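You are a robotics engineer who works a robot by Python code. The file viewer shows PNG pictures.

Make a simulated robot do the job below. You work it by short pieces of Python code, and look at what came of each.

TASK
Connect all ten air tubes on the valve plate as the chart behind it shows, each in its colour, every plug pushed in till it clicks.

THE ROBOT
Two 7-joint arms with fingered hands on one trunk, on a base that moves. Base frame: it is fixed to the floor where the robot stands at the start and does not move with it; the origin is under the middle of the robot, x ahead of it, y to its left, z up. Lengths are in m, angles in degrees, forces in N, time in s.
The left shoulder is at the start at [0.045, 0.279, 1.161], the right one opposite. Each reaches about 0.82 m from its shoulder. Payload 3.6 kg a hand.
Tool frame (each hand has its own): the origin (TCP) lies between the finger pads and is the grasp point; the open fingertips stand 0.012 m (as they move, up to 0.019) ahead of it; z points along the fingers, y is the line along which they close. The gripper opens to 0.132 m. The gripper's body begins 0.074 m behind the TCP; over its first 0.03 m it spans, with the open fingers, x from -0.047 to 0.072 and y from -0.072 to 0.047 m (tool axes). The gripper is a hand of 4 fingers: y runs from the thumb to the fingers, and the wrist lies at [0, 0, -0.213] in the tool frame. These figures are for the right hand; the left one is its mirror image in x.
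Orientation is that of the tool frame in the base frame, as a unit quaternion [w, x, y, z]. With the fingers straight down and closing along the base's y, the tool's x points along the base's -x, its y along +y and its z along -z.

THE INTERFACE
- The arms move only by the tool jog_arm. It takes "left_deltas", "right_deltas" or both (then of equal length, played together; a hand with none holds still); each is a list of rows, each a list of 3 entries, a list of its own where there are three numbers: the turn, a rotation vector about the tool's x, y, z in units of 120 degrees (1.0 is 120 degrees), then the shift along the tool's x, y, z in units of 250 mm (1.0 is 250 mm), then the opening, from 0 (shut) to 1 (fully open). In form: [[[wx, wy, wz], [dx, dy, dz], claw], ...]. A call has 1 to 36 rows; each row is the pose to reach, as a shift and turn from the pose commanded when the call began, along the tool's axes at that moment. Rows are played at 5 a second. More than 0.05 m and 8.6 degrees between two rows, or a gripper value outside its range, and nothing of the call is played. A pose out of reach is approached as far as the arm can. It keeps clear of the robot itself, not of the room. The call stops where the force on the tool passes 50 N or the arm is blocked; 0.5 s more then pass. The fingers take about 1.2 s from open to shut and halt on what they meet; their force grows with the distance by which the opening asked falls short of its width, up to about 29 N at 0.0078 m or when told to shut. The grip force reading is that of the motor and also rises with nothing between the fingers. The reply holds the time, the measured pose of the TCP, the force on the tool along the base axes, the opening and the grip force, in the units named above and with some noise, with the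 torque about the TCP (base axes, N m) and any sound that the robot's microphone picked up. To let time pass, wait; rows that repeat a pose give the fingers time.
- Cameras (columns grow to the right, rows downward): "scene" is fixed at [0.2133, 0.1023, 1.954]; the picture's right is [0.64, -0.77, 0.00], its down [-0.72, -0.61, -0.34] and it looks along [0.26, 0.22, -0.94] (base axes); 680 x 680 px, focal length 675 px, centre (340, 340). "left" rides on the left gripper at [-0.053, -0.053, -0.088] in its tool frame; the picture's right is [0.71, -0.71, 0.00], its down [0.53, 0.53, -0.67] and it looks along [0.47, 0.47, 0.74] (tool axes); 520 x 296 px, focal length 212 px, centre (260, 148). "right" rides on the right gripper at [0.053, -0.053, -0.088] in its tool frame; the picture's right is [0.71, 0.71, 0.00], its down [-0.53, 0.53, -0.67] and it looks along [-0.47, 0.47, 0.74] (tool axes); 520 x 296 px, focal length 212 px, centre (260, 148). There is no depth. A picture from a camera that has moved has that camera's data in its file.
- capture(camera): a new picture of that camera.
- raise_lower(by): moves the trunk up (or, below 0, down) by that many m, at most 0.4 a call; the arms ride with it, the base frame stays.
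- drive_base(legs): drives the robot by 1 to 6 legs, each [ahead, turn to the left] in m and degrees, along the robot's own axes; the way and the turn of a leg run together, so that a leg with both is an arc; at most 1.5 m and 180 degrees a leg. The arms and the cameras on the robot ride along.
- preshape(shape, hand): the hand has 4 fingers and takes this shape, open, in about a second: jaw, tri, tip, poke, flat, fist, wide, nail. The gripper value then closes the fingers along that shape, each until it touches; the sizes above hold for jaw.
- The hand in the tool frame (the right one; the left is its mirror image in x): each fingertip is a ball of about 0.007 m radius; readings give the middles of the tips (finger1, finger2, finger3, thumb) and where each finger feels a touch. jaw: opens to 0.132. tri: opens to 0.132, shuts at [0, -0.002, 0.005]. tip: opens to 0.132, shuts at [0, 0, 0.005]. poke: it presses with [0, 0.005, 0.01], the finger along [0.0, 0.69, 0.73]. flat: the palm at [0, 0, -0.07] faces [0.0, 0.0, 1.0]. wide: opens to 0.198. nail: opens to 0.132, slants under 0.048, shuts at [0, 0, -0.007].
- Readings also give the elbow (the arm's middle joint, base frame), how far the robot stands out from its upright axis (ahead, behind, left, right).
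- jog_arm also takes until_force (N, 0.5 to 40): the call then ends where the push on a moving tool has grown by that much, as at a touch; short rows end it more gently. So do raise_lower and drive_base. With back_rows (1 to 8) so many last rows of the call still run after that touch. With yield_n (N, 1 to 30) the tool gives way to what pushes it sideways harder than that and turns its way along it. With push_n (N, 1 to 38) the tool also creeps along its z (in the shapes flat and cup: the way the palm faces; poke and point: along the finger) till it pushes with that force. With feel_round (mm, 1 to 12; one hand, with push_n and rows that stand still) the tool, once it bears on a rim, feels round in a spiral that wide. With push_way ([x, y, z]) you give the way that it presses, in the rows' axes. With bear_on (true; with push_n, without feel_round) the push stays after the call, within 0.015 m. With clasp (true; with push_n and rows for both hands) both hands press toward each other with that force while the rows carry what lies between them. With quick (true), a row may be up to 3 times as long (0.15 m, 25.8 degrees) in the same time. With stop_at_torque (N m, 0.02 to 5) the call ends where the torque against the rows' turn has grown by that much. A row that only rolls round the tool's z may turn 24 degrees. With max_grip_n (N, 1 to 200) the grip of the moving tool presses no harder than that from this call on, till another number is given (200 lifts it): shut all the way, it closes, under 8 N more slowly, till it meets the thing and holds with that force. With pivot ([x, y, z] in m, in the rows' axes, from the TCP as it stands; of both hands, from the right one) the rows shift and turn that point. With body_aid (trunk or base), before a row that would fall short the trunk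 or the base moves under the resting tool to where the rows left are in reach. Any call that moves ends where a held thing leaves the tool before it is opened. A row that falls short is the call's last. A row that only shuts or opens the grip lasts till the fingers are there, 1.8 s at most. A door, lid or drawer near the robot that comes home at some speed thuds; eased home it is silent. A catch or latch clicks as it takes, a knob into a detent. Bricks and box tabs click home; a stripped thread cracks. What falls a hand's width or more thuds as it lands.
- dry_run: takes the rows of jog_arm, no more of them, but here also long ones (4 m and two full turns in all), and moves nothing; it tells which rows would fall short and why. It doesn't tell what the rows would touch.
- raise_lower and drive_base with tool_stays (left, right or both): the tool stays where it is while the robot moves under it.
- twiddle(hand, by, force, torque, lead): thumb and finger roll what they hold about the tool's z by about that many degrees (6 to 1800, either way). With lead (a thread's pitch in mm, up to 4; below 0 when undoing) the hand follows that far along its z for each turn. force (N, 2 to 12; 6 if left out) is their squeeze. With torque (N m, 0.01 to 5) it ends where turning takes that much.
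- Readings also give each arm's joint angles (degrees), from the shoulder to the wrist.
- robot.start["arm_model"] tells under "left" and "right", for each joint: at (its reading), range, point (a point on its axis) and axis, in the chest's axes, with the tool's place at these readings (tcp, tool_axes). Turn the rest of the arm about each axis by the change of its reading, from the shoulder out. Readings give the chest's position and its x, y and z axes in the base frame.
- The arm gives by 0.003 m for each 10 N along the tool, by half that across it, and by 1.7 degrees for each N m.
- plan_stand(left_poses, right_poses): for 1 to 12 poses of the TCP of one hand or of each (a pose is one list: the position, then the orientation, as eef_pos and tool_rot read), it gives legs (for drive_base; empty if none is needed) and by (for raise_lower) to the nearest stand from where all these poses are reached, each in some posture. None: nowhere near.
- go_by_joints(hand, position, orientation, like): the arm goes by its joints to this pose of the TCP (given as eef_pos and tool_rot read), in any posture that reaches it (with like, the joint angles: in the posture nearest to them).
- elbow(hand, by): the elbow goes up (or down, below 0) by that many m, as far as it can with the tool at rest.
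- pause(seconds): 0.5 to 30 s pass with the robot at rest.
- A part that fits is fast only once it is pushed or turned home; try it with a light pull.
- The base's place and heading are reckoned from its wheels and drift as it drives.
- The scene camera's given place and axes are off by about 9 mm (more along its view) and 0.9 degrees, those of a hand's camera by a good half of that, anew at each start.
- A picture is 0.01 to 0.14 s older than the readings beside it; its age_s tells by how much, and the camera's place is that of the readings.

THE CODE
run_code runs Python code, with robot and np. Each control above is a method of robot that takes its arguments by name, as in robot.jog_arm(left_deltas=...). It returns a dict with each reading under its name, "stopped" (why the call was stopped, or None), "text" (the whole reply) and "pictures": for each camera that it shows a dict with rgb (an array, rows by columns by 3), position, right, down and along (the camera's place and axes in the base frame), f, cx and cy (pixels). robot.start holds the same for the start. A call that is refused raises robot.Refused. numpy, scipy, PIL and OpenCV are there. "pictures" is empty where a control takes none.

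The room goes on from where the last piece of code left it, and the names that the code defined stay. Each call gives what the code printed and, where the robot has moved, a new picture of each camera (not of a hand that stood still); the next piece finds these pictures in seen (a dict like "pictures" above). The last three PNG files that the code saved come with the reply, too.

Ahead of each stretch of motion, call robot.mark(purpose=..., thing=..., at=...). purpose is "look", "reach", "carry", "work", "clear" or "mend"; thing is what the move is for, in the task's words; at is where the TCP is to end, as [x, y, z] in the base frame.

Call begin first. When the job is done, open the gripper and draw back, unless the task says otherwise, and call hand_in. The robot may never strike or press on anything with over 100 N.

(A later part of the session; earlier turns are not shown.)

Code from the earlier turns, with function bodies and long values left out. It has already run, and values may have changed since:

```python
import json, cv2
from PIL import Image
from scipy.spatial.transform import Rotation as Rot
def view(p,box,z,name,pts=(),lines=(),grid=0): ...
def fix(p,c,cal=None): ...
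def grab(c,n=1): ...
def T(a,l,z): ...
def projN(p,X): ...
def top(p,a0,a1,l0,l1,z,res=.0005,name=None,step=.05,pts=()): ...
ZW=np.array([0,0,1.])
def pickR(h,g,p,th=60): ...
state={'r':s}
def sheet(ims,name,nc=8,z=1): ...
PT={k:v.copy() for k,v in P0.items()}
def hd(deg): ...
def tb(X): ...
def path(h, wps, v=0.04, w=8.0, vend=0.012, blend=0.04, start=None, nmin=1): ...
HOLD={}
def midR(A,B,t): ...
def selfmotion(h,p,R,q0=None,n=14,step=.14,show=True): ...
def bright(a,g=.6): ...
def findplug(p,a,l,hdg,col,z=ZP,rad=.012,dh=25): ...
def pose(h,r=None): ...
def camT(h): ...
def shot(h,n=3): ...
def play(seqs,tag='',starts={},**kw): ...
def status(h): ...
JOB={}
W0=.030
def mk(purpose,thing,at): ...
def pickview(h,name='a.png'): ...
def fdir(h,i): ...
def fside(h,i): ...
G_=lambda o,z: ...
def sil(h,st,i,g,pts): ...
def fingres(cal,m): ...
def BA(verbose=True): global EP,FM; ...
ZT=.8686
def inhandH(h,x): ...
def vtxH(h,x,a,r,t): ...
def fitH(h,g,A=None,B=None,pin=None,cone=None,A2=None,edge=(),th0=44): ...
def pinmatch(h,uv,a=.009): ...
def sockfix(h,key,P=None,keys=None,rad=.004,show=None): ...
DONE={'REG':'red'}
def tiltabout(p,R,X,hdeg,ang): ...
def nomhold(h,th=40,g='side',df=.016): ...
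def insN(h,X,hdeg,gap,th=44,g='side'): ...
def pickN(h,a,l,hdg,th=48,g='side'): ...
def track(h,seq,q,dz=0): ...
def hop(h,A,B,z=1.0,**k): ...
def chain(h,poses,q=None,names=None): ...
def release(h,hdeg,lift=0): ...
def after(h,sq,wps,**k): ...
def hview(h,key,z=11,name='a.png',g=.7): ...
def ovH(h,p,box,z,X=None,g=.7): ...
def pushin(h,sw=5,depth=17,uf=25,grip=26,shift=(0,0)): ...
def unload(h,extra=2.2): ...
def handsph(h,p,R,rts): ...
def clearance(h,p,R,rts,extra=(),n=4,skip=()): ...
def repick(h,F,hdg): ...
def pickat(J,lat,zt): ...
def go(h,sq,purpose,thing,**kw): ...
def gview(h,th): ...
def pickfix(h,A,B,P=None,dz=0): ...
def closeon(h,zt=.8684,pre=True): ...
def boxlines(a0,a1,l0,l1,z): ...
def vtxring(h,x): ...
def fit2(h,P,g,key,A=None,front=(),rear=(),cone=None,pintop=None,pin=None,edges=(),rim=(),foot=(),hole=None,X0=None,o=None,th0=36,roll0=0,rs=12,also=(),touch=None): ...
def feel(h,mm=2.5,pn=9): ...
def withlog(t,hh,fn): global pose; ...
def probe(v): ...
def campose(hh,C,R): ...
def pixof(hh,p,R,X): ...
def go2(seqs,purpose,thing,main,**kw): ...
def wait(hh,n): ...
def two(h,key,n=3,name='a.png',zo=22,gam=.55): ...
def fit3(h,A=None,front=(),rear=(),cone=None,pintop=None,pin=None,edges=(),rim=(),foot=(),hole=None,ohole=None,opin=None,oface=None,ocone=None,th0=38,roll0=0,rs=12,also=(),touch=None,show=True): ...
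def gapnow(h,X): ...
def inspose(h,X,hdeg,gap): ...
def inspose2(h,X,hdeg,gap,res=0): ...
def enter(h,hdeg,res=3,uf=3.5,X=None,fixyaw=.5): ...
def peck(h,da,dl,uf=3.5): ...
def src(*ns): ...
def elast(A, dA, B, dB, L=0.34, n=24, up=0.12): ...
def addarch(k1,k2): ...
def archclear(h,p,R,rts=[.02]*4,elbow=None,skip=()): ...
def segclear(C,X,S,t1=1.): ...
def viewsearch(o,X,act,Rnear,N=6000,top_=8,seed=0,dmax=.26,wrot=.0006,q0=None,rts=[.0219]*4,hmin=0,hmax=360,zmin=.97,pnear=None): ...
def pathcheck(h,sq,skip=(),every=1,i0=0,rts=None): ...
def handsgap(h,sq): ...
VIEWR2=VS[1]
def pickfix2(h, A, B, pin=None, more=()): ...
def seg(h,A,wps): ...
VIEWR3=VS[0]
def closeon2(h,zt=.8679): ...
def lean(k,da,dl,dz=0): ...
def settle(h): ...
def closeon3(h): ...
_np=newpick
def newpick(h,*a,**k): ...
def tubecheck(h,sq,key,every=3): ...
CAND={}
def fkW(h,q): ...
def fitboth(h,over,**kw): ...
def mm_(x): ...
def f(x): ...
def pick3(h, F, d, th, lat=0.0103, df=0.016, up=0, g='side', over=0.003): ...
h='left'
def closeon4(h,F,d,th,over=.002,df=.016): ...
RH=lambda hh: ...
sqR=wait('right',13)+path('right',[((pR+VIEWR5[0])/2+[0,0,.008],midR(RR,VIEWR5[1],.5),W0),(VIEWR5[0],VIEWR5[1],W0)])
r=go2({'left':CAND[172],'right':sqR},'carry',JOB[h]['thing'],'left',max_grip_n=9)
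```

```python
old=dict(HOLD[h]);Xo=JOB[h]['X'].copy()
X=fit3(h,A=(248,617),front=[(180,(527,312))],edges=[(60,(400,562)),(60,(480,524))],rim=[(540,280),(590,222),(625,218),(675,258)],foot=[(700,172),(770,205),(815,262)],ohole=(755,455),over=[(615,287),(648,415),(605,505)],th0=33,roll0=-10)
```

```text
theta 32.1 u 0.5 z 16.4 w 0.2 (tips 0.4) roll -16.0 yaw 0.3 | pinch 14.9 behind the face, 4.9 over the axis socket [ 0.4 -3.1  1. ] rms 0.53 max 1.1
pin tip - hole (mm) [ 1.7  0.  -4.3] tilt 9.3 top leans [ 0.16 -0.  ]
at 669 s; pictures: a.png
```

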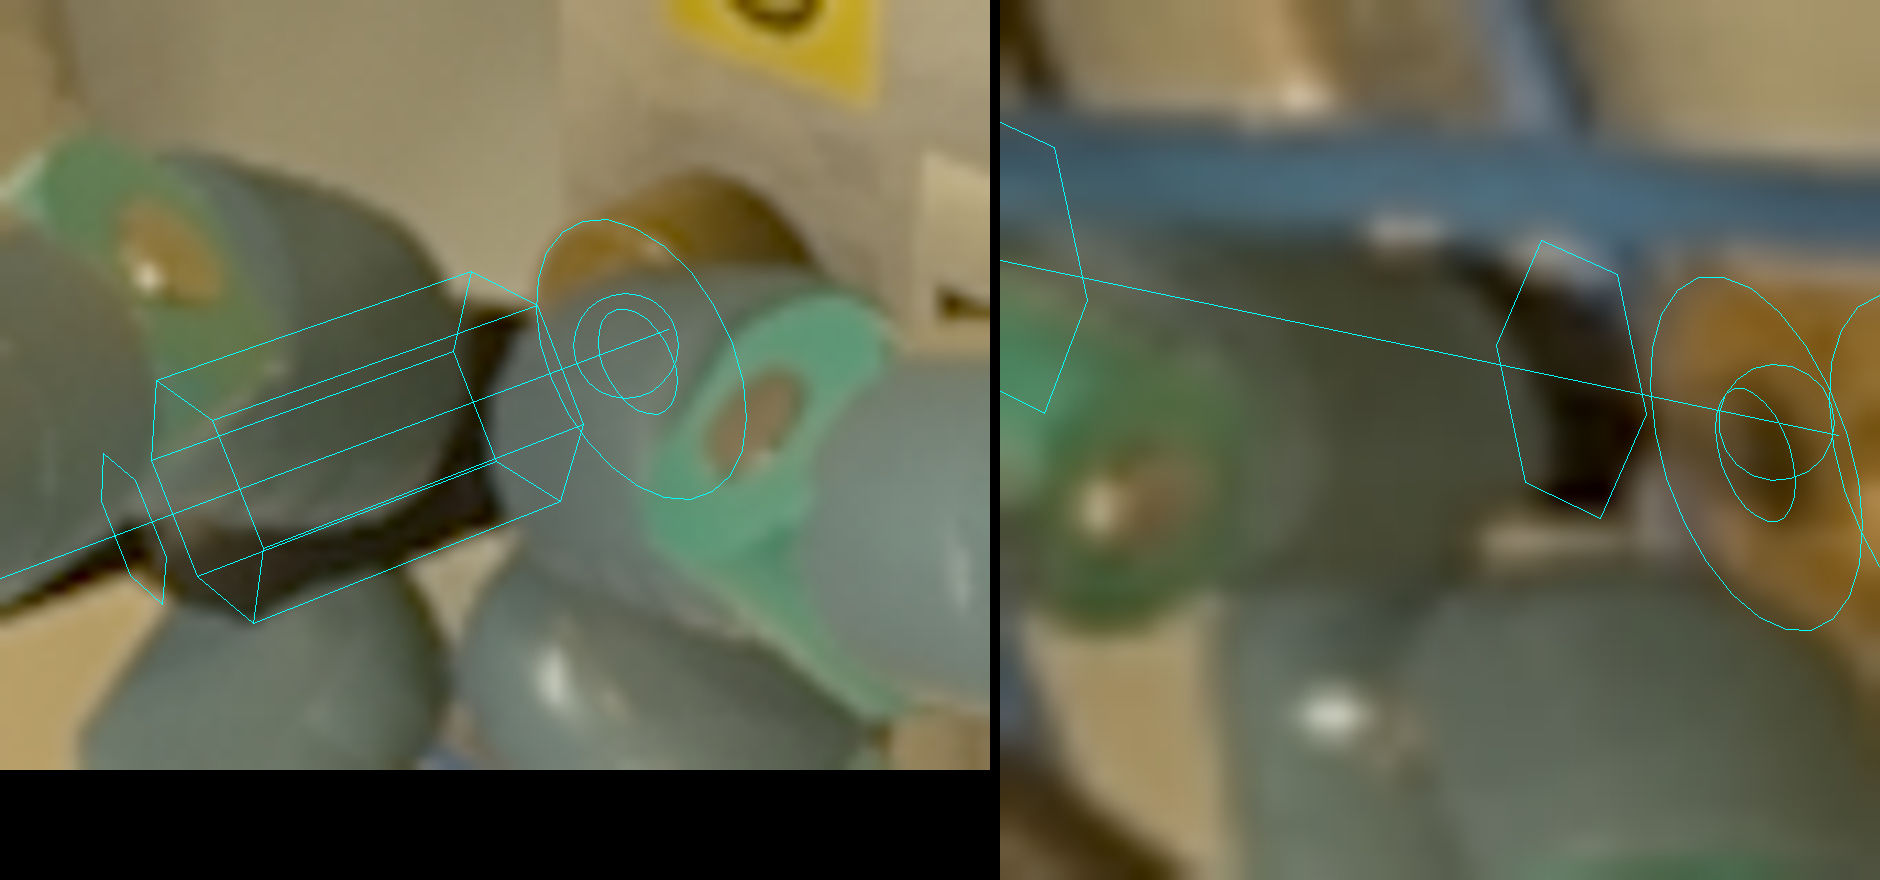

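```python
r=pushin(h,sw=3,depth=16.5,shift=(-.8,0))
if r.get('heard')=='snap':
    DONE['GI']='black';r=unload(h);addarch('B2','GI');sc=fix(grab('scene',6),'scene');top(sc,.38,.98,-.25,.70,.875,res=.0006,name='a.png')
```

```text
>> heard snap
t672.3 left tcp [0.8254 0.4216 0.9207] F [ 2.2  1.1 14. ] w 0.0175 g 25.7 q [  59   56  -84   83 -152   31  -61] elb [0.46 0.58 1.21] left extent 0.654
   tips [[-12.6, -0.6, 3.2], [0.1, 14.0, 4.1], [0.9, -0.6, -1.5], [-0.3, -7.9, 1.4]] z [924.9 924.9 921.  915.9] touch [[-11, 4, 10], [-3, 12, 9], None, None]
pin tip - hole (mm) [ -1.8   0.1 -11.5] tilt 11.1 top leans [ 0.19 -0.01]
t673.6 left tcp [0.8255 0.4215 0.9205] F [ 3.5 -1.1  0.9] w 0.016 g 25.8 q [  60   57  -85   84 -150   31  -62] elb [0.46 0.58 1.22] left extent 0.655
   tips [[-11.8, -0.1, 4.0], [0.7, 13.5, 5.3], [0.9, -0.6, -1.5], [-0.3, -7.9, 1.4]] z [923.9 923.1 920.8 915.8] touch [[-11, 4, 9], [-3, 12, 10], None, None]
at 675 s; pictures: scene, left, a.png
```

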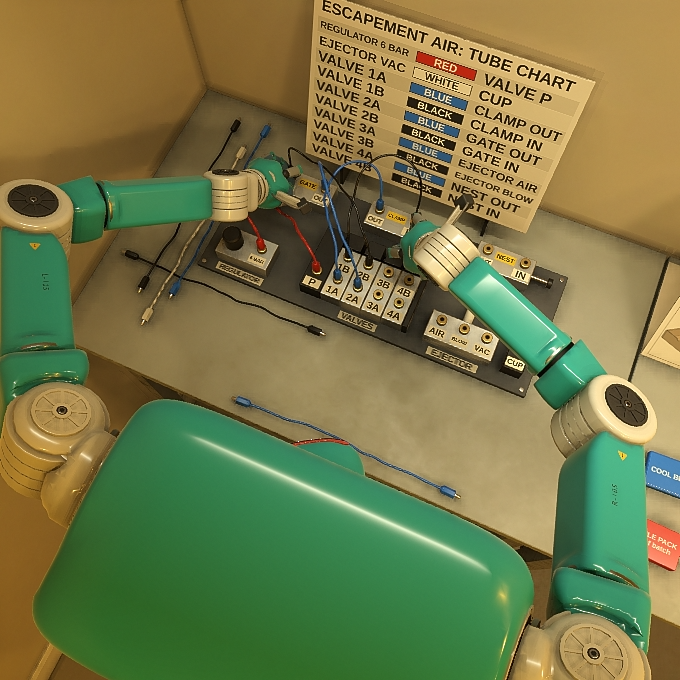

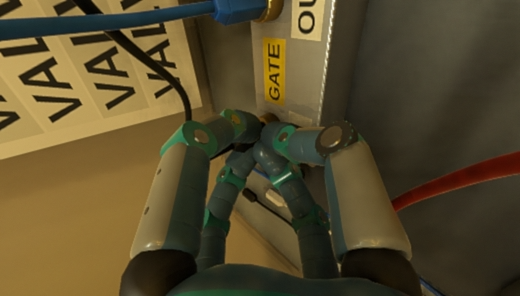

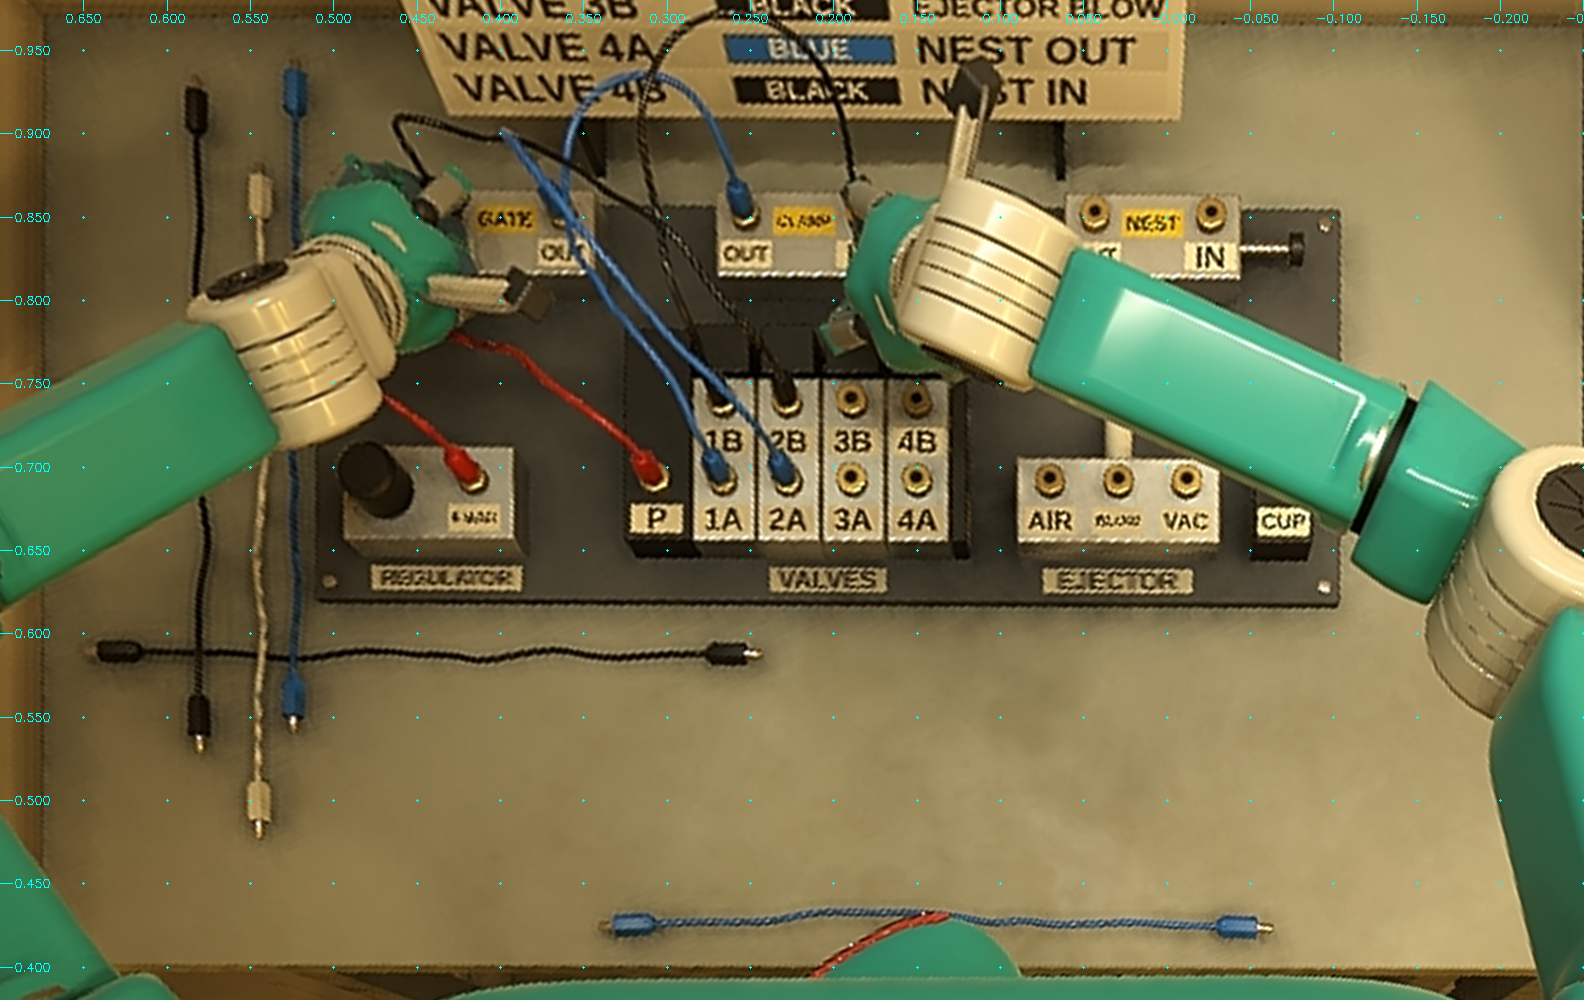

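```python
sc=fix(grab('scene',8),'scene');top(sc,.47,.66,.48,.67,.8645,res=.0002,name='a.png',step=.02)
PL={};ims=[]
for nm,a,l,hg,col in[('bl4N',.565,.53,180,'blue'),('whN',.50,.55,180,'white'),('bk4N',.552,.586,180,'black'),('bl4F',.93,.528,0,'blue'),('whF',.87,.55,0,'white'),('bk4F',.918,.588,0,'black'),('bk3L',.592,.635,90,'black'),('bk3R',.59,.265,270,'black'),('bl3L',.427,.322,90,'blue'),('bl3R',.425,-.045,270,'blue')]:
    print(nm,end=' ');F,hg,v=findplug(sc,a,l,hg,col);PL[nm]=(F,hg);ims.append(cv2.resize(v,None,fx=.55,fy=.55))
sheet(ims,'b.png',5)
for nm in('bl4N','whN','bk4N','bl4F','bk4F'):
  for th,g in((46,'side'),(34,'side'),(46,'side2')):
    F,hg=PL[nm];J=_np('left',F,hg,th,g);p=pickat(J,.0155,ZT);q0=np.array([68,48,-102,90,-80,93,-100.]) if nm[-1]=='N' else np.array([50,40,-70,70,-100,30,100.])
    if g=='side2':q0[6]+=180 if q0[6]<0 else -180
    Q,E,EL,M=track('left',[(p,J['R'],0)]*6,q0);sm=selfmotion('left',p,J['R'],Q[-1],show=False);ok=[b[1] for a,b,m in sm if m>8]
    print(nm,th,g,Q[-1].round().astype(int),E[-1].round(3),EL[-1].round(2),'elbow l range',(round(min(ok),2),round(max(ok),2)) if ok else None,[c for c in clearance('left',p,J['R'],[.0219]*4,n=4) if c[0]!='table'][:3])
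```

```text
bl4N plug face [0.5538 0.5278 0.8665] heading 181.0 fit 0.91
whN plug face [0.49   0.5487 0.8665] heading 182.0 fit 0.84
bk4N plug face [0.5418 0.5851 0.8665] heading 181.0 fit 0.84
bl4F plug face [0.9412 0.5269 0.8665] heading 1.0 fit 0.89
whF plug face [0.8792 0.5481 0.8665] heading -1.0 fit 0.84
bk4F plug face [0.9295 0.5867 0.8665] heading 1.0 fit 0.78
bk3L plug face [0.5922 0.6442 0.8665] heading 89.0 fit 0.73
bk3R plug face [0.5903 0.2545 0.8665] heading 269.0 fit 0.84
bl3L plug face [0.4271 0.3335 0.8665] heading 91.0 fit 0.86
bl3R plug face [ 0.4252 -0.054   0.8665] heading 268.0 fit 0.91
bl4N 46 side [  64   49 -102   52  -64   96 -125] 0.0 [0.49 0.55 1.21] elbow l range (np.float64(0.51), np.float64(0.56)) [('knob', -4.2, 'cam'), ('plate', 7.2, 'f1.2.0'), ('reg', 19.3, 'f1.2.5')]
bl4N 34 side [  66   60 -101   71  -68   82 -117] 0.0 [0.46 0.59 1.24] elbow l range (np.float64(0.55), np.float64(0.6)) [('knob', 14.6, 'cam'), ('plate', 15.2, 'f1.1.8'), ('reg', 26.5, 'f1.2.2')]
bl4N 46 side2 [  64   49 -102   52  -64   96   55] 0.0 [0.49 0.55 1.21] elbow l range (np.float64(0.51), np.float64(0.56)) [('plate', 7.2, 'f3.2.0'), ('reg', 19.3, 'f3.2.5'), ('knob', 24.2, 'palm')]
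whN 46 side [  62   62 -102   72  -66   89 -119] 0.0 [0.45 0.6  1.23] elbow l range (np.float64(0.56), np.float64(0.61)) [('plate', 58.3, 'f1.2.5'), ('knob', 61.5, 'cam'), ('reg', 68.6, 'cam')]
whN 34 side [  63   70 -103   87  -71   76 -113] 0.0 [0.42 0.63 1.26] elbow l range (np.float64(0.59), np.float64(0.64)) [('plate', 68.0, 'f1.2.0'), ('knob', 78.4, 'cam'), ('reg', 87.6, 'palm')]
whN 46 side2 [  62   62 -102   72  -66   89   61] 0.0 [0.45 0.6  1.23] elbow l range (np.float64(0.56), np.float64(0.61)) [('wall', 43.3, 'cam'), ('plate', 58.3, 'f3.2.5'), ('reg', 70.5, 'palm')]
bk4N 46 side [  62   52 -102   47  -65   97 -134] 0.0 [0.48 0.56 1.2 ] elbow l range (np.float64(0.53), np.float64(0.57)) [('plate', 36.3, 'f1.2.0'), ('knob', 39.0, 'cam'), ('reg', 42.5, 'cam')]
bk4N 34 side [  64   64 -102   67  -68   82 -125] 0.0 [0.45 0.61 1.24] elbow l range (np.float64(0.57), np.float64(0.62)) [('plate', 40.8, 'f1.2.0'), ('knob', 50.7, 'cam'), ('wall', 57.7, 'palm')]
bk4N 46 side2 [  62   52 -102   47  -65   97   46] 0.0 [0.48 0.56 1.2 ] elbow l range (np.float64(0.53), np.float64(0.57)) [('wall', 8.2, 'cam'), ('plate', 36.3, 'f3.2.0'), ('reg', 75.0, 'f3.2.5')]
bl4F 46 side [ 58  30 -71  17 -78  20  30] 0.032 [0.5  0.47 1.15] elbow l range (np.float64(0.43), np.float64(0.44)) [('plate', 17.7, 'f2.2.0'), ('gate', 45.4, 'f2.2.5'), ('GI', 54.2, 'palm')]
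bl4F 34 side [ 61  26 -71   6 -76  36  26] 0.065 [0.52 0.44 1.15] elbow l range (np.float64(0.43), np.float64(0.44)) [('plate', 25.1, 'f2.2.0'), ('gate', 47.8, 'f2.2.2'), ('GI', 62.2, 'palm')]
bl4F 46 side2 [  58   31  -71   18  -78   19 -149] 0.033 [0.5  0.47 1.15] elbow l range (np.float64(0.43), np.float64(0.44)) [('GI', 13.6, 'cam'), ('plate', 17.7, 'f4.2.0'), ('gate', 26.5, 'cam')]
bk4F 46 side [ 56  30 -50   7 -74  25   4] 0.046 [0.5  0.47 1.14] elbow l range (np.float64(0.46), np.float64(0.51)) [('wall', 9.3, 'cam'), ('plate', 32.9, 'f2.2.0'), ('gate', 99.8, 'f2.2.0')]
bk4F 34 side [ 59  30 -64   6 -75  38  17] 0.073 [0.51 0.46 1.16] elbow l range (np.float64(0.46), np.float64(0.47)) [('wall', 9.0, 'cam'), ('plate', 37.2, 'f2.2.0'), ('gate', 100.4, 'f2.2.0')]
bk4F 46 side2 [  55   32  -58   10  -69   24 -172] 0.045 [0.5  0.48 1.14] elbow l range (np.float64(0.46), np.float64(0.48)) [('plate', 32.9, 'f4.2.0'), ('gate', 59.2, 'cam'), ('wall', 60.8, 'palm')]
at 679 s; pictures: a.png, b.png
```

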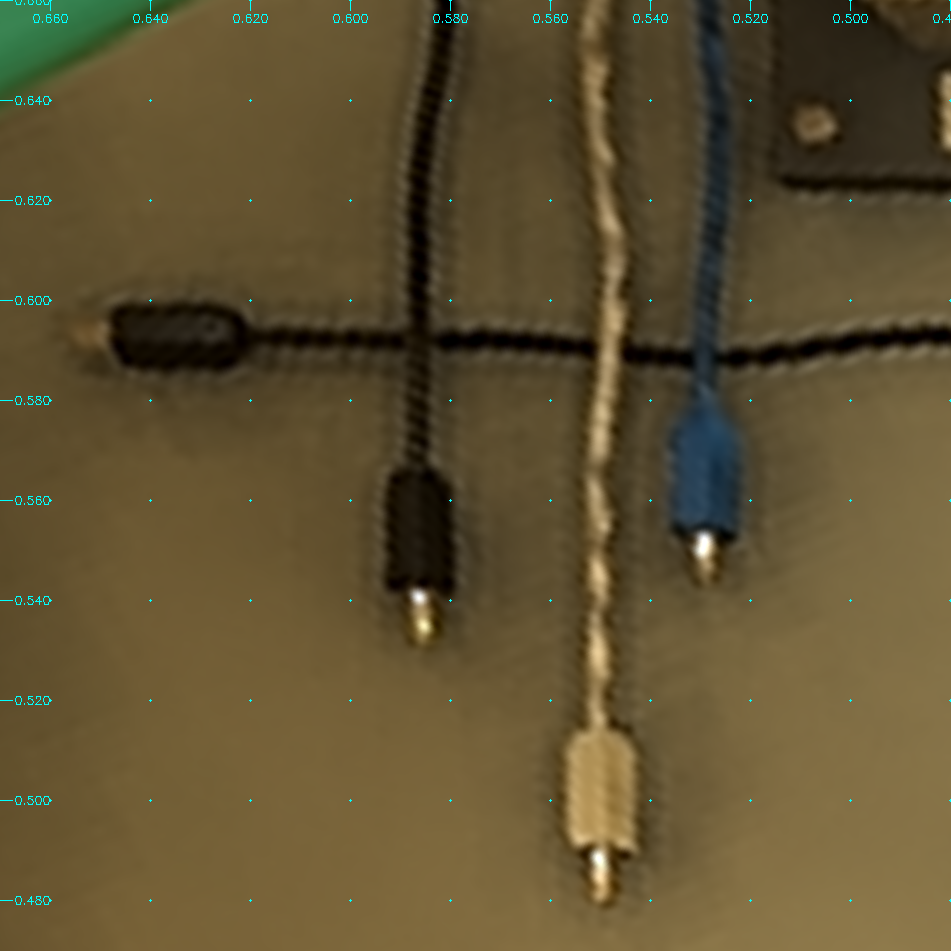

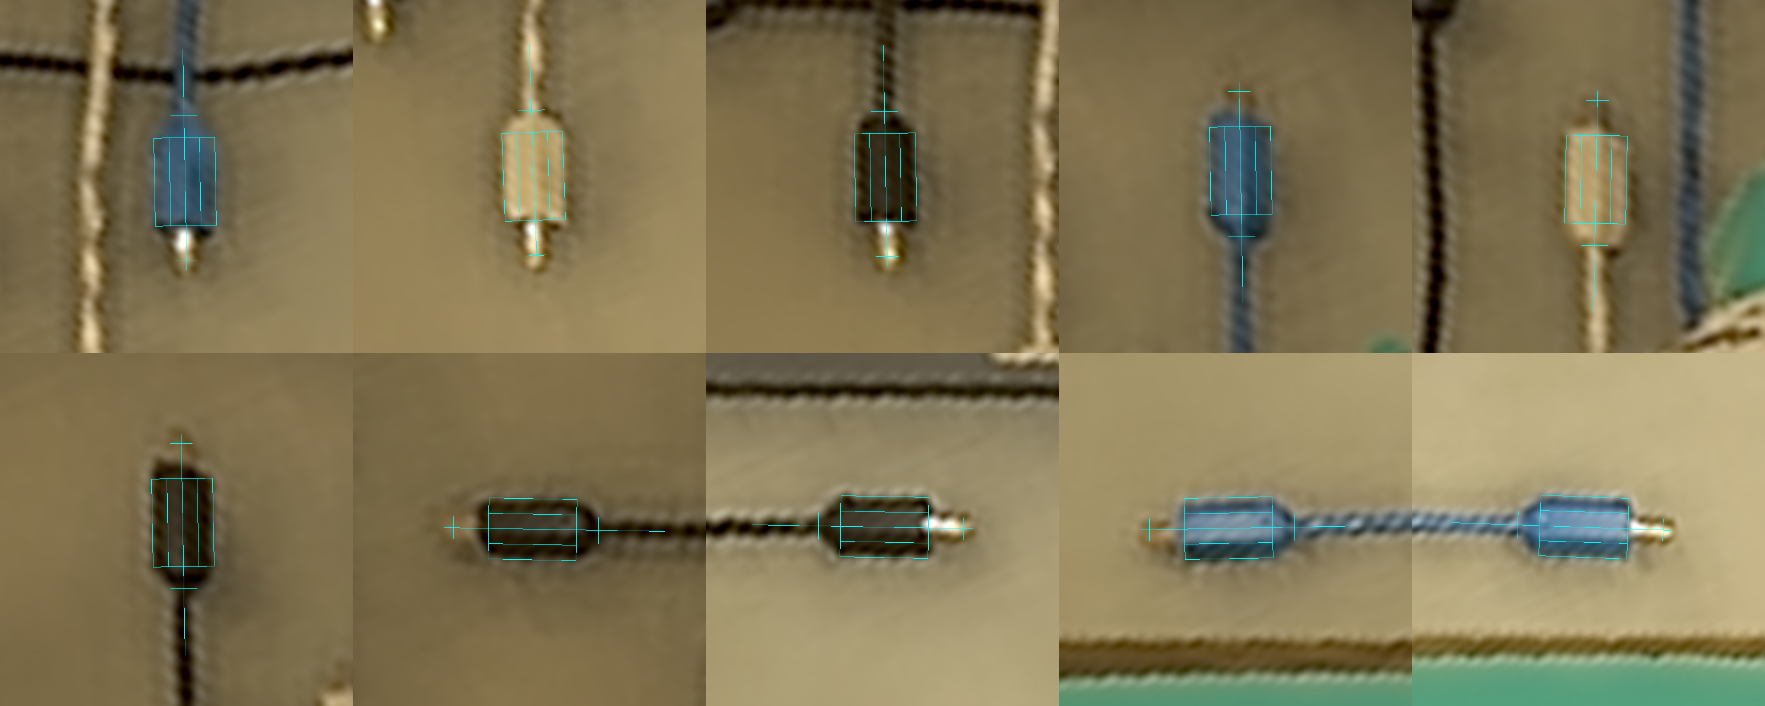

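```python
lean(('B2','GI'),.0,-.005,.008);lean(('B1','CI'),.03,.012,-.002);lean(('A2','GO'),.008,.012,0)
h='left';F1,h1=PL['whN'];JOB[h]={};J=newpick(h,F1,181,48);J['thing']='white tube plug for EJECTOR VAC';ph=pickat(J,.0155,ZT+.005);pL,RL=pose(h);qn=np.array(state['r']['left_joint angles'])
sqL=after(h,release(h,172)[:3],[(T(.812,.415,.985),None,W0),(T(.80,.385,1.06),None,W0),(T(.745,.31,1.13),midR(RL,J['R'],.15),W0),(T(.61,.28,1.10),midR(RL,J['R'],.6),W0),(T(.515,.37,.985),J['R'],W0),(T(.498,.51,.92),J['R'],W0),(ph+[0,0,.014],J['R'],W0),(ph,J['R'],W0)],blend=.03)
pathcheck(h,sqL,skip=('GI',),i0=3);Q,E,EL,M=track(h,sqL,qn);print(EL[:,1].round(2))
print('max possible elbow l',[round(max(b[1] for a,b,m in selfmotion(h,p,R,Q[i],show=False) if m>0),2) for i,(p,R,w) in list(enumerate(sqL))[3::2]])
HL=HOLD[h];HOLD[h]=nomhold(h,38)
for hh in(150,170,185,200,215):
    p,R=inspose2(h,PT['VAC'],hh,-.011,9);Q2,E2,EL2,M2=track(h,[(p,R,0)]*5,np.array([83,10,-109,90,-145,80,2.]));print(hh,clearance(h,p,R,[.013,.013,.004,.006],skip=('VAC',),n=3),Q2[-1].round(),E2[-1].round(3),EL2[-1].round(2))
act=inspose2(h,PT['VAC'],185,.008,3);HOLD[h]=HL
VS=viewsearch('right',PT['VAC'],act,[pose('right')[1],VIEWR2[1],VIEWR3[1],pickR('right','side',hd(110),48)],N=30000,hmin=280,hmax=350,dmax=.24,zmin=.96,top_=6)
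```

```text
left 27 rows; err 0.0000 margin 14 elbow l 0.54..0.61 [(-12, 'REG-P', 'palm', 3), (-8, 'B2-GI', 'f1.0.8', 4), (5.9, 'table', 'f1.1.0', 26), (23, 'A1-CO', 'cam', 4), (32, 'A2-GO', 'f1.1.2', 3), (35.3, 'gate', 'f3.0.5', 3)]
[0.58 0.59 0.59 0.6  0.6  0.6  0.6  0.59 0.58 0.57 0.56 0.55 0.55 0.54 0.54 0.54 0.55 0.56 0.56 0.57 0.58 0.59 0.6  0.61 0.61 0.61 0.61]
max possible elbow l [np.float64(0.6), np.float64(0.61), np.float64(0.6), np.float64(0.57), np.float64(0.56), np.float64(0.55), np.float64(0.55), np.float64(0.56), np.float64(0.57), np.float64(0.6), np.float64(0.62), np.float64(0.61)]
150 [('ejector', 7.6, 'f4.0.0'), ('BLOW', 8.5, 'f3.1.0'), ('AIR', 31.0, 'f3.2.0')] [  88.    7. -110.   84. -148.   49.  -32.] 0.0 [0.54 0.3  1.25]
170 [('ejector', 7.6, 'f4.0.0'), ('BLOW', 17.8, 'f3.0.8'), ('cup', 24.1, 'f4.1.2')] [  85.   -1. -105.   77. -142.   66.  -25.] 0.0 [0.53 0.26 1.22]
185 [('ejector', 7.6, 'f4.0.0'), ('cup', 16.7, 'f4.1.5'), ('BLOW', 21.0, 'f2.0.0')] [  82.   -8. -100.   66. -139.   76.  -22.] 0.0 [0.51 0.23 1.2 ]
200 [('ejector', 7.6, 'f4.0.0'), ('cup', 12.8, 'f4.1.2'), ('BLOW', 21.6, 'f2.0.0')] [  82.  -17.  -98.   49. -134.   81.  -19.] 0.0 [0.48 0.19 1.19]
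215 [('ejector', 7.6, 'f4.0.0'), ('cup', 10.9, 'f4.1.2'), ('CUP', 13.3, 'f4.1.5')] [  80.  -23.  -95.   27. -130.   85.  -18.] 0.07 [0.46 0.17 1.19]
0 cost 0.144 az 318 el 36 d 0.194 rot 5 [ 37. 125.] tcp [ 0.711 -0.137  0.947] z [-0.16 -0.13 -0.98] ('cup', 51.8, 'f4.0.0') ('B1-CI', 281, 'f4.2.0') [  61   34  -56   70 -112  100  -10] [ 0.51 -0.28  1.17]
1 cost 0.160 az 326 el 32 d 0.180 rot 56 [483. 148.] tcp [0.757 0.007 1.009] z [ 0.13  0.94 -0.33] ('nest', 75.9, 'f1.2.0') ('B1-CI', 177, 'f4.0.0') [ 45  34 -42  67 -58  54  -3] [ 0.47 -0.31  1.11]
2 cost 0.164 az 342 el 46 d 0.167 rot 54 [486.  44.] tcp [0.751 0.053 0.983] z [ 0.02  0.51 -0.86] ('nest', 72.8, 'f4.0.0') ('B1-CI', 125, 'f3.1.0') [ 62  25 -52  66 -97  71  54] [ 0.52 -0.24  1.17]
3 cost 0.166 az 338 el 37 d 0.177 rot 50 [480. 154.] tcp [0.768 0.039 0.981] z [ 0.14  0.69 -0.71] ('nest', 58.4, 'f1.1.0') ('B1-CI', 136, 'f3.0.0') [ 55  30 -49  69 -90  57  31] [ 0.5  -0.28  1.14]
4 cost 0.170 az 323 el 35 d 0.183 rot 68 [463.  34.] tcp [0.752 0.005 1.017] z [-0.04  0.84 -0.54] ('chart', 88.6, 'f4.1.0') ('B1-CI', 181, 'f4.0.0') [ 54  33 -45  62 -67  68  25] [ 0.5  -0.29  1.15]
5 cost 0.170 az 329 el 24 d 0.194 rot 66 [491. 172.] tcp [0.796 0.008 0.987] z [ 0.16  0.86 -0.48] ('chart', 46.2, 'f4.1.0') ('B1-CI', 158, 'f3.0.0') [ 52  30 -45  55 -65  56  12] [ 0.5  -0.28  1.13]
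476 candidates {'ik': 11, 'chart': 1}
at 681 s; pictures: none, as the robot has not moved
```

```python
Pl=fix(shot('left',3),'left');L=lambda P,a_,l_:projN(P,np.array([T(a_,l_,z) for z in np.linspace(.8605,1.5,12)]))[0]
g_=lambda P,gam:dict(rgb=bright(np.asarray(P['rgb']),gam))
a=view(g_(Pl,.6),(0,130,330,296),4,None,lines=[L(Pl,.985,.70)]);b=view(g_(sc,.6),(150,0,260,120),5.53,None,lines=[L(sc,.985,.70)])
S=np.zeros((670,1930-10,3),np.uint8);S[:a.shape[0],:1300]=a[:,:1300];S[:b.shape[0],1305:1305+b.shape[1]]=b;Image.fromarray(S).save('a.png')
```

```text
at 683 s; pictures: a.png
```

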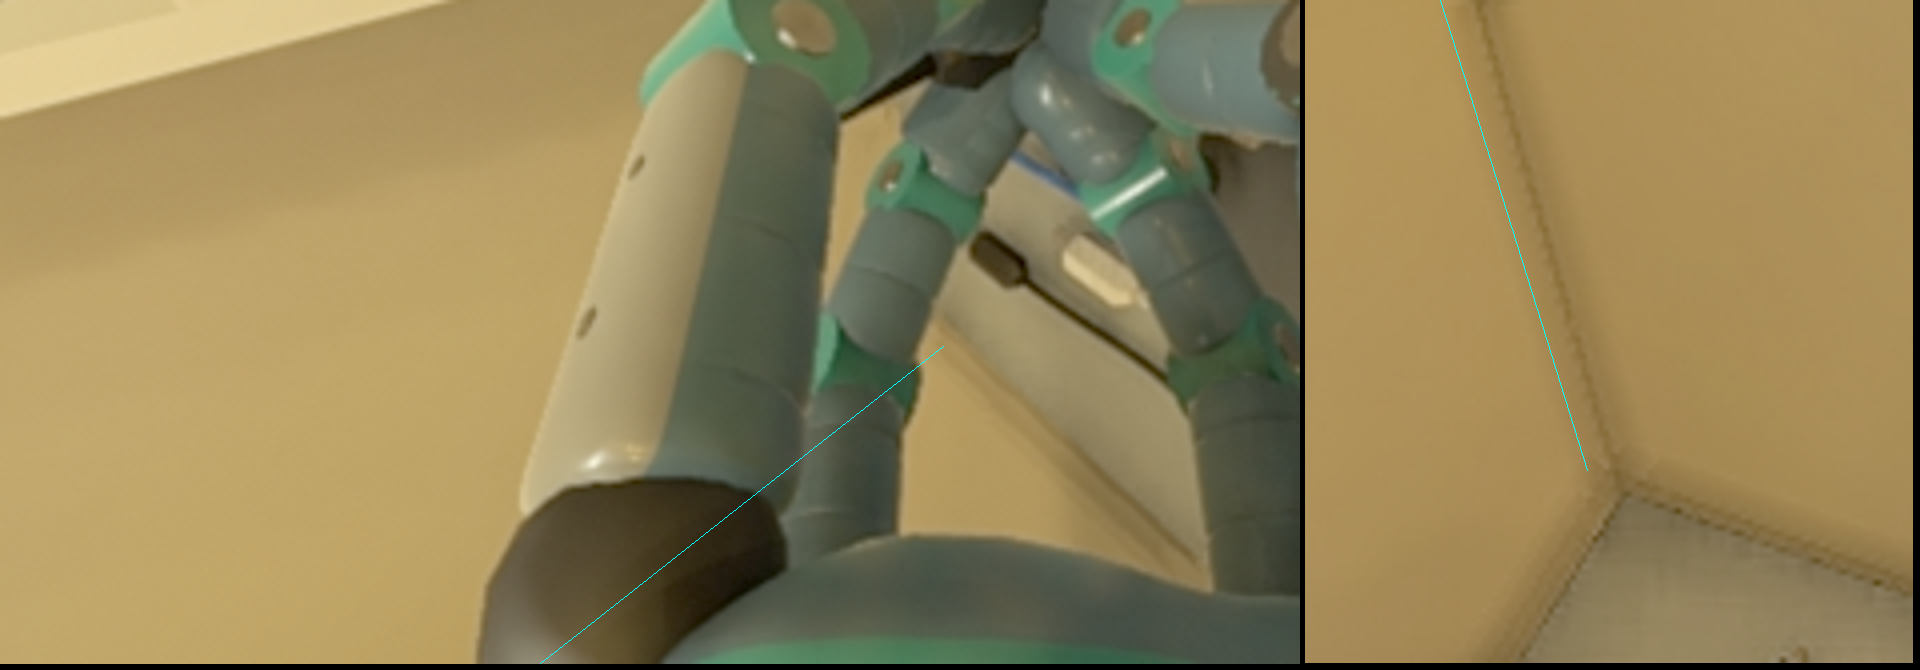

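```python
F1,h1=PL['bk4N'];JOB[h]={};J=newpick(h,F1,180,42);J['thing']='black tube plug for EJECTOR BLOW';ph=pickat(J,.0155,ZT+.005);Rp=J['R'];R50=pickR(h,'side',hd(178),50)
sqL=after(h,release(h,172)[:3],[(T(.815,.424,.98),None,W0),(T(.815,.415,1.06),None,W0),(T(.765,.32,1.135),midR(RL,Rp,.15),W0),(T(.63,.28,1.11),midR(RL,Rp,.6),W0),(T(.53,.38,.99),R50,W0),(T(.545,.545,.925),Rp,W0),(ph+[0,0,.014],Rp,W0),(ph,Rp,W0)],blend=.03)
pathcheck(h,sqL,skip=('GI',),i0=3);Q,E,EL,M=track(h,sqL,qn);print(EL[:,1].round(3));print([(i,archclear(h,p,R)[0]) for i,(p,R,w) in enumerate(sqL)][1:9])
HL=HOLD[h];HOLD[h]=nomhold(h,35)
for hh in(170,185,200):
    p,R=inspose2(h,PT['BLOW'],hh,-.011,11);Q2,E2,EL2,M2=track(h,[(p,R,0)]*5,np.array([83,10,-109,90,-145,80,2.]));print(hh,clearance(h,p,R,[.013,.013,.004,.006],skip=('BLOW',),n=3),Q2[-1].round(),E2[-1].round(3),EL2[-1].round(2))
act=inspose2(h,PT['BLOW'],185,.008,3);HOLD[h]=HL
VS=viewsearch('right',PT['BLOW'],act,[pose('right')[1],VIEWR2[1],VIEWR3[1],pickR('right','side',hd(110),48)],N=30000,hmin=280,hmax=350,dmax=.24,zmin=.96,top_=5)
ph0=pickat(J,.0106,ZT);s2=path(h,[(ph0+T(-.012,-.004,.025),Rp,0),(T(.505,.52,.92),R50,0),(T(.45,.42,.93),R50,0),(T(.44,.28,.94),pickR(h,'side',hd(205),46),0),(T(.46,.05,.94),pickR(h,'side',hd(240),42),0)],start=(ph0,Rp));Q3,E3,EL3,M3=track(h,s2,Q[-1]);print(EL3[:,1].round(3),M3.min(1).round(),E3.max())
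```

```text
left 28 rows; err 0.0000 margin 12 elbow l 0.53..0.61 [(-9, 'REG-P', 'palm', 3), (-1, 'B2-GI', 'f1.1.2', 3), (6.4, 'table', 'f1.0.0', 27), (33, 'A1-CO', 'cam', 4), (35.8, 'gate', 'f3.0.5', 3), (36, 'A2-GO', 'f1.1.5', 3)]
[0.582 0.585 0.593 0.598 0.604 0.608 0.606 0.596 0.583 0.567 0.56  0.553 0.545 0.537 0.533 0.539 0.545 0.549 0.551 0.552 0.565 0.579 0.591 0.599 0.603 0.599
 0.594 0.589]
[(1, ('REG-P', -7, 'palm')), (2, ('REG-P', -12, 'palm')), (3, ('REG-P', -9, 'palm')), (4, ('B2-GI', 0, 'f1.0.2')), (5, ('B2-GI', 13, 'f4.0.0')), (6, ('B2-GI', 27, 'f4.0.2')), (7, ('B2-GI', 36, 'f4.0.0')), (8, ('A1-CO', 45, 'f4.0.8'))]
170 [('ejector', 7.4, 'f4.0.0'), ('AIR', 17.4, 'f3.0.8'), ('VAC', 21.0, 'f1.0.0')] [  87.    5. -109.   86. -144.   65.  -18.] 0.0 [0.54 0.29 1.24]
185 [('ejector', 7.4, 'f4.0.0'), ('VAC', 18.3, 'f4.0.8'), ('AIR', 21.0, 'f2.0.0')] [  84.   -1. -104.   77. -140.   77.  -16.] 0.0 [0.53 0.27 1.22]
200 [('ejector', 7.4, 'f4.0.0'), ('VAC', 11.3, 'f4.1.0'), ('AIR', 21.4, 'f2.0.0')] [  82.   -9. -100.   64. -135.   84.  -13.] 0.0 [0.51 0.23 1.2 ]
0 cost 0.144 az 318 el 36 d 0.194 rot 5 [ 37. 125.] tcp [ 0.711 -0.097  0.947] z [-0.16 -0.13 -0.98] ('CUP', 32.3, 'f3.0.0') ('B1-CI', 243, 'cam') [  63   29  -58   67 -112  100   -7] [ 0.52 -0.26  1.17]
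1 cost 0.161 az 326 el 32 d 0.180 rot 56 [483. 148.] tcp [0.757 0.047 1.009] z [ 0.13  0.94 -0.33] ('nest', 75.8, 'f1.2.0') ('B1-CI', 141, 'f4.0.0') [ 47  30 -44  67 -61  51   0] [ 0.48 -0.29  1.11]
2 cost 0.165 az 342 el 46 d 0.167 rot 54 [486.  44.] tcp [0.751 0.093 0.983] z [ 0.02  0.51 -0.86] ('chart', 74.4, 'cam') ('B1-CI', 97, 'f3.1.0') [ 65  20 -53  61 -98  69  55] [ 0.53 -0.21  1.17]
3 cost 0.167 az 338 el 37 d 0.177 rot 50 [480. 154.] tcp [0.768 0.079 0.981] z [ 0.14  0.69 -0.71] ('nest', 58.4, 'f1.1.0') ('B1-CI', 104, 'f4.0.0') [ 57  25 -51  66 -92  55  34] [ 0.51 -0.25  1.14]
4 cost 0.170 az 323 el 35 d 0.183 rot 68 [463.  34.] tcp [0.752 0.045 1.017] z [-0.04  0.84 -0.54] ('chart', 76.4, 'f4.2.0') ('B1-CI', 145, 'f4.0.0') [ 56  29 -46  61 -69  65  28] [ 0.51 -0.27  1.15]
500 candidates {'chart': 4, 'ik': 8}
[0.6   0.604 0.601 0.602 0.6   0.595 0.59  0.585 0.58  0.568 0.551 0.532 0.51  0.489 0.471 0.457 0.448] [19. 17. 16. 18. 21. 24. 30. 37. 36. 34. 34. 33. 34. 34. 35. 36. 36.] 3.4887150327607684e-16
at 683 s; pictures: none, as the robot has not moved
```

```python
Ry=lambda R,deg:Rot.from_rotvec(np.radians(deg)*ZW).as_matrix()@R
R52=pickR(h,'side',hd(168),52)
sqL=after(h,release(h,172)[:3],[(T(.817,.424,.975),Ry(RL,4),W0),(T(.822,.41,1.05),Ry(RL,16),W0),(T(.775,.32,1.13),midR(Ry(RL,16),Rp,.15),W0),(T(.63,.28,1.11),midR(RL,Rp,.6),W0),(T(.53,.38,.98),R52,W0),(T(.548,.55,.912),midR(R52,Rp,.3),W0),(ph+[0,0,.010],midR(R52,Rp,.9),W0),(ph,Rp,W0)],blend=.03)
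pathcheck(h,sqL,skip=('GI',),i0=3);Q,E,EL,M=track(h,sqL,qn);print(EL[:,1].round(3));print([(i,archclear(h,p,R)[0]) for i,(p,R,w) in enumerate(sqL)][1:11]);print([tb(p).round(3).tolist() for p,R,w in sqL[-7:]])
VIEWR6=VS[0];pR,RR=pose('right');sqR=wait('right',4)+path('right',[(T(.745,.06,1.0),midR(RR,VIEWR6[1],.4),W0),(T(.715,-.07,.975),midR(RR,VIEWR6[1],.9),W0),(VIEWR6[0],VIEWR6[1],W0)]);pathcheck('right',sqR)
```

```text
left 29 rows; err 0.0000 margin 6 elbow l 0.53..0.60 [(-15, 'REG-P', 'palm', 22), (-3, 'B2-GI', 'f1.1.5', 3), (6.4, 'table', 'f1.0.0', 28), (22.9, 'knob', 'palm', 23), (23, 'A1-CO', 'cam', 4), (31, 'A2-GO', 'f4.1.0', 6)]
[0.582 0.585 0.593 0.595 0.595 0.588 0.579 0.568 0.555 0.542 0.542 0.541 0.539 0.536 0.533 0.535 0.538 0.539 0.538 0.536 0.533 0.546 0.559 0.567 0.572 0.575
 0.582 0.587 0.588]
[(1, ('REG-P', -7, 'palm')), (2, ('REG-P', -12, 'palm')), (3, ('REG-P', -10, 'palm')), (4, ('B2-GI', 0, 'f1.0.0')), (5, ('B2-GI', 3, 'f4.0.2')), (6, ('B2-GI', 11, 'f4.1.0')), (7, ('B2-GI', 26, 'f4.0.2')), (8, ('A1-CO', 36, 'f4.1.0')), (9, ('A1-CO', 51, 'f4.0.0')), (10, ('A1-CO', 53, 'f4.0.0'))]
[[0.538, 0.451, 0.952], [0.541, 0.487, 0.937], [0.545, 0.521, 0.924], [0.548, 0.55, 0.912], [0.551, 0.57, 0.904], [0.553, 0.582, 0.897], [0.553, 0.585, 0.888]]
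right 14 rows; err 0.0000 margin 15 elbow l -0.26..-0.16 [(32.2, 'CUP', 'f3.0.0', 13), (38.0, 'cup', 'f3.0.0', 13), (38.6, 'coil', 'f2.0.0', 0), (39.2, 'B4', 'f2.0.5', 0), (41, 'B2-GI', 'f3.1.0', 0), (45.1, 'valve', 'f2.0.0', 0)]
at 683 s; pictures: none, as the robot has not moved
```

```python
R52=pickR(h,'side',hd(172),54)
sqL=after(h,release(h,172)[:3],[(T(.817,.426,.975),Ry(RL,4),W0),(T(.822,.414,1.052),Ry(RL,14),W0),(T(.775,.32,1.13),midR(Ry(RL,14),Rp,.15),W0),(T(.64,.30,1.115),midR(RL,Rp,.6),W0),(T(.57,.42,1.03),midR(Rp,R52,.8),W0),(T(.565,.555,.965),R52,W0),(ph+T(.002,-.002,.022),midR(R52,Rp,.6),W0),(ph,Rp,W0)],blend=.03)
pathcheck(h,sqL,skip=('GI',),i0=5);Q,E,EL,M=track(h,sqL,qn);print(EL[:,1].round(3));print(M.min(1).round())
```

```text
left 28 rows; err 0.0000 margin 0 elbow l 0.54..0.60 [(6, 'B2-GI', 'f4.0.5', 5), (6.4, 'table', 'f1.0.0', 27), (11, 'REG-P', 'palm', 20), (33, 'A1-CO', 'cam', 5), (34, 'A2-GO', 'f4.1.0', 7), (39.1, 'plate', 'f1.2.0', 27)]
[0.582 0.585 0.593 0.596 0.596 0.591 0.583 0.571 0.556 0.545 0.546 0.546 0.545 0.543 0.543 0.546 0.548 0.549 0.547 0.545 0.551 0.559 0.563 0.565 0.572 0.577
 0.583 0.587]
[15. 15. 14. 17. 20. 23. 30. 37. 42. 42. 40. 37. 34. 31. 27. 23. 18. 13.  7.  2.  0.  1.  1.  2.  8. 13. 17. 20.]
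at 683 s; pictures: none, as the robot has not moved
```

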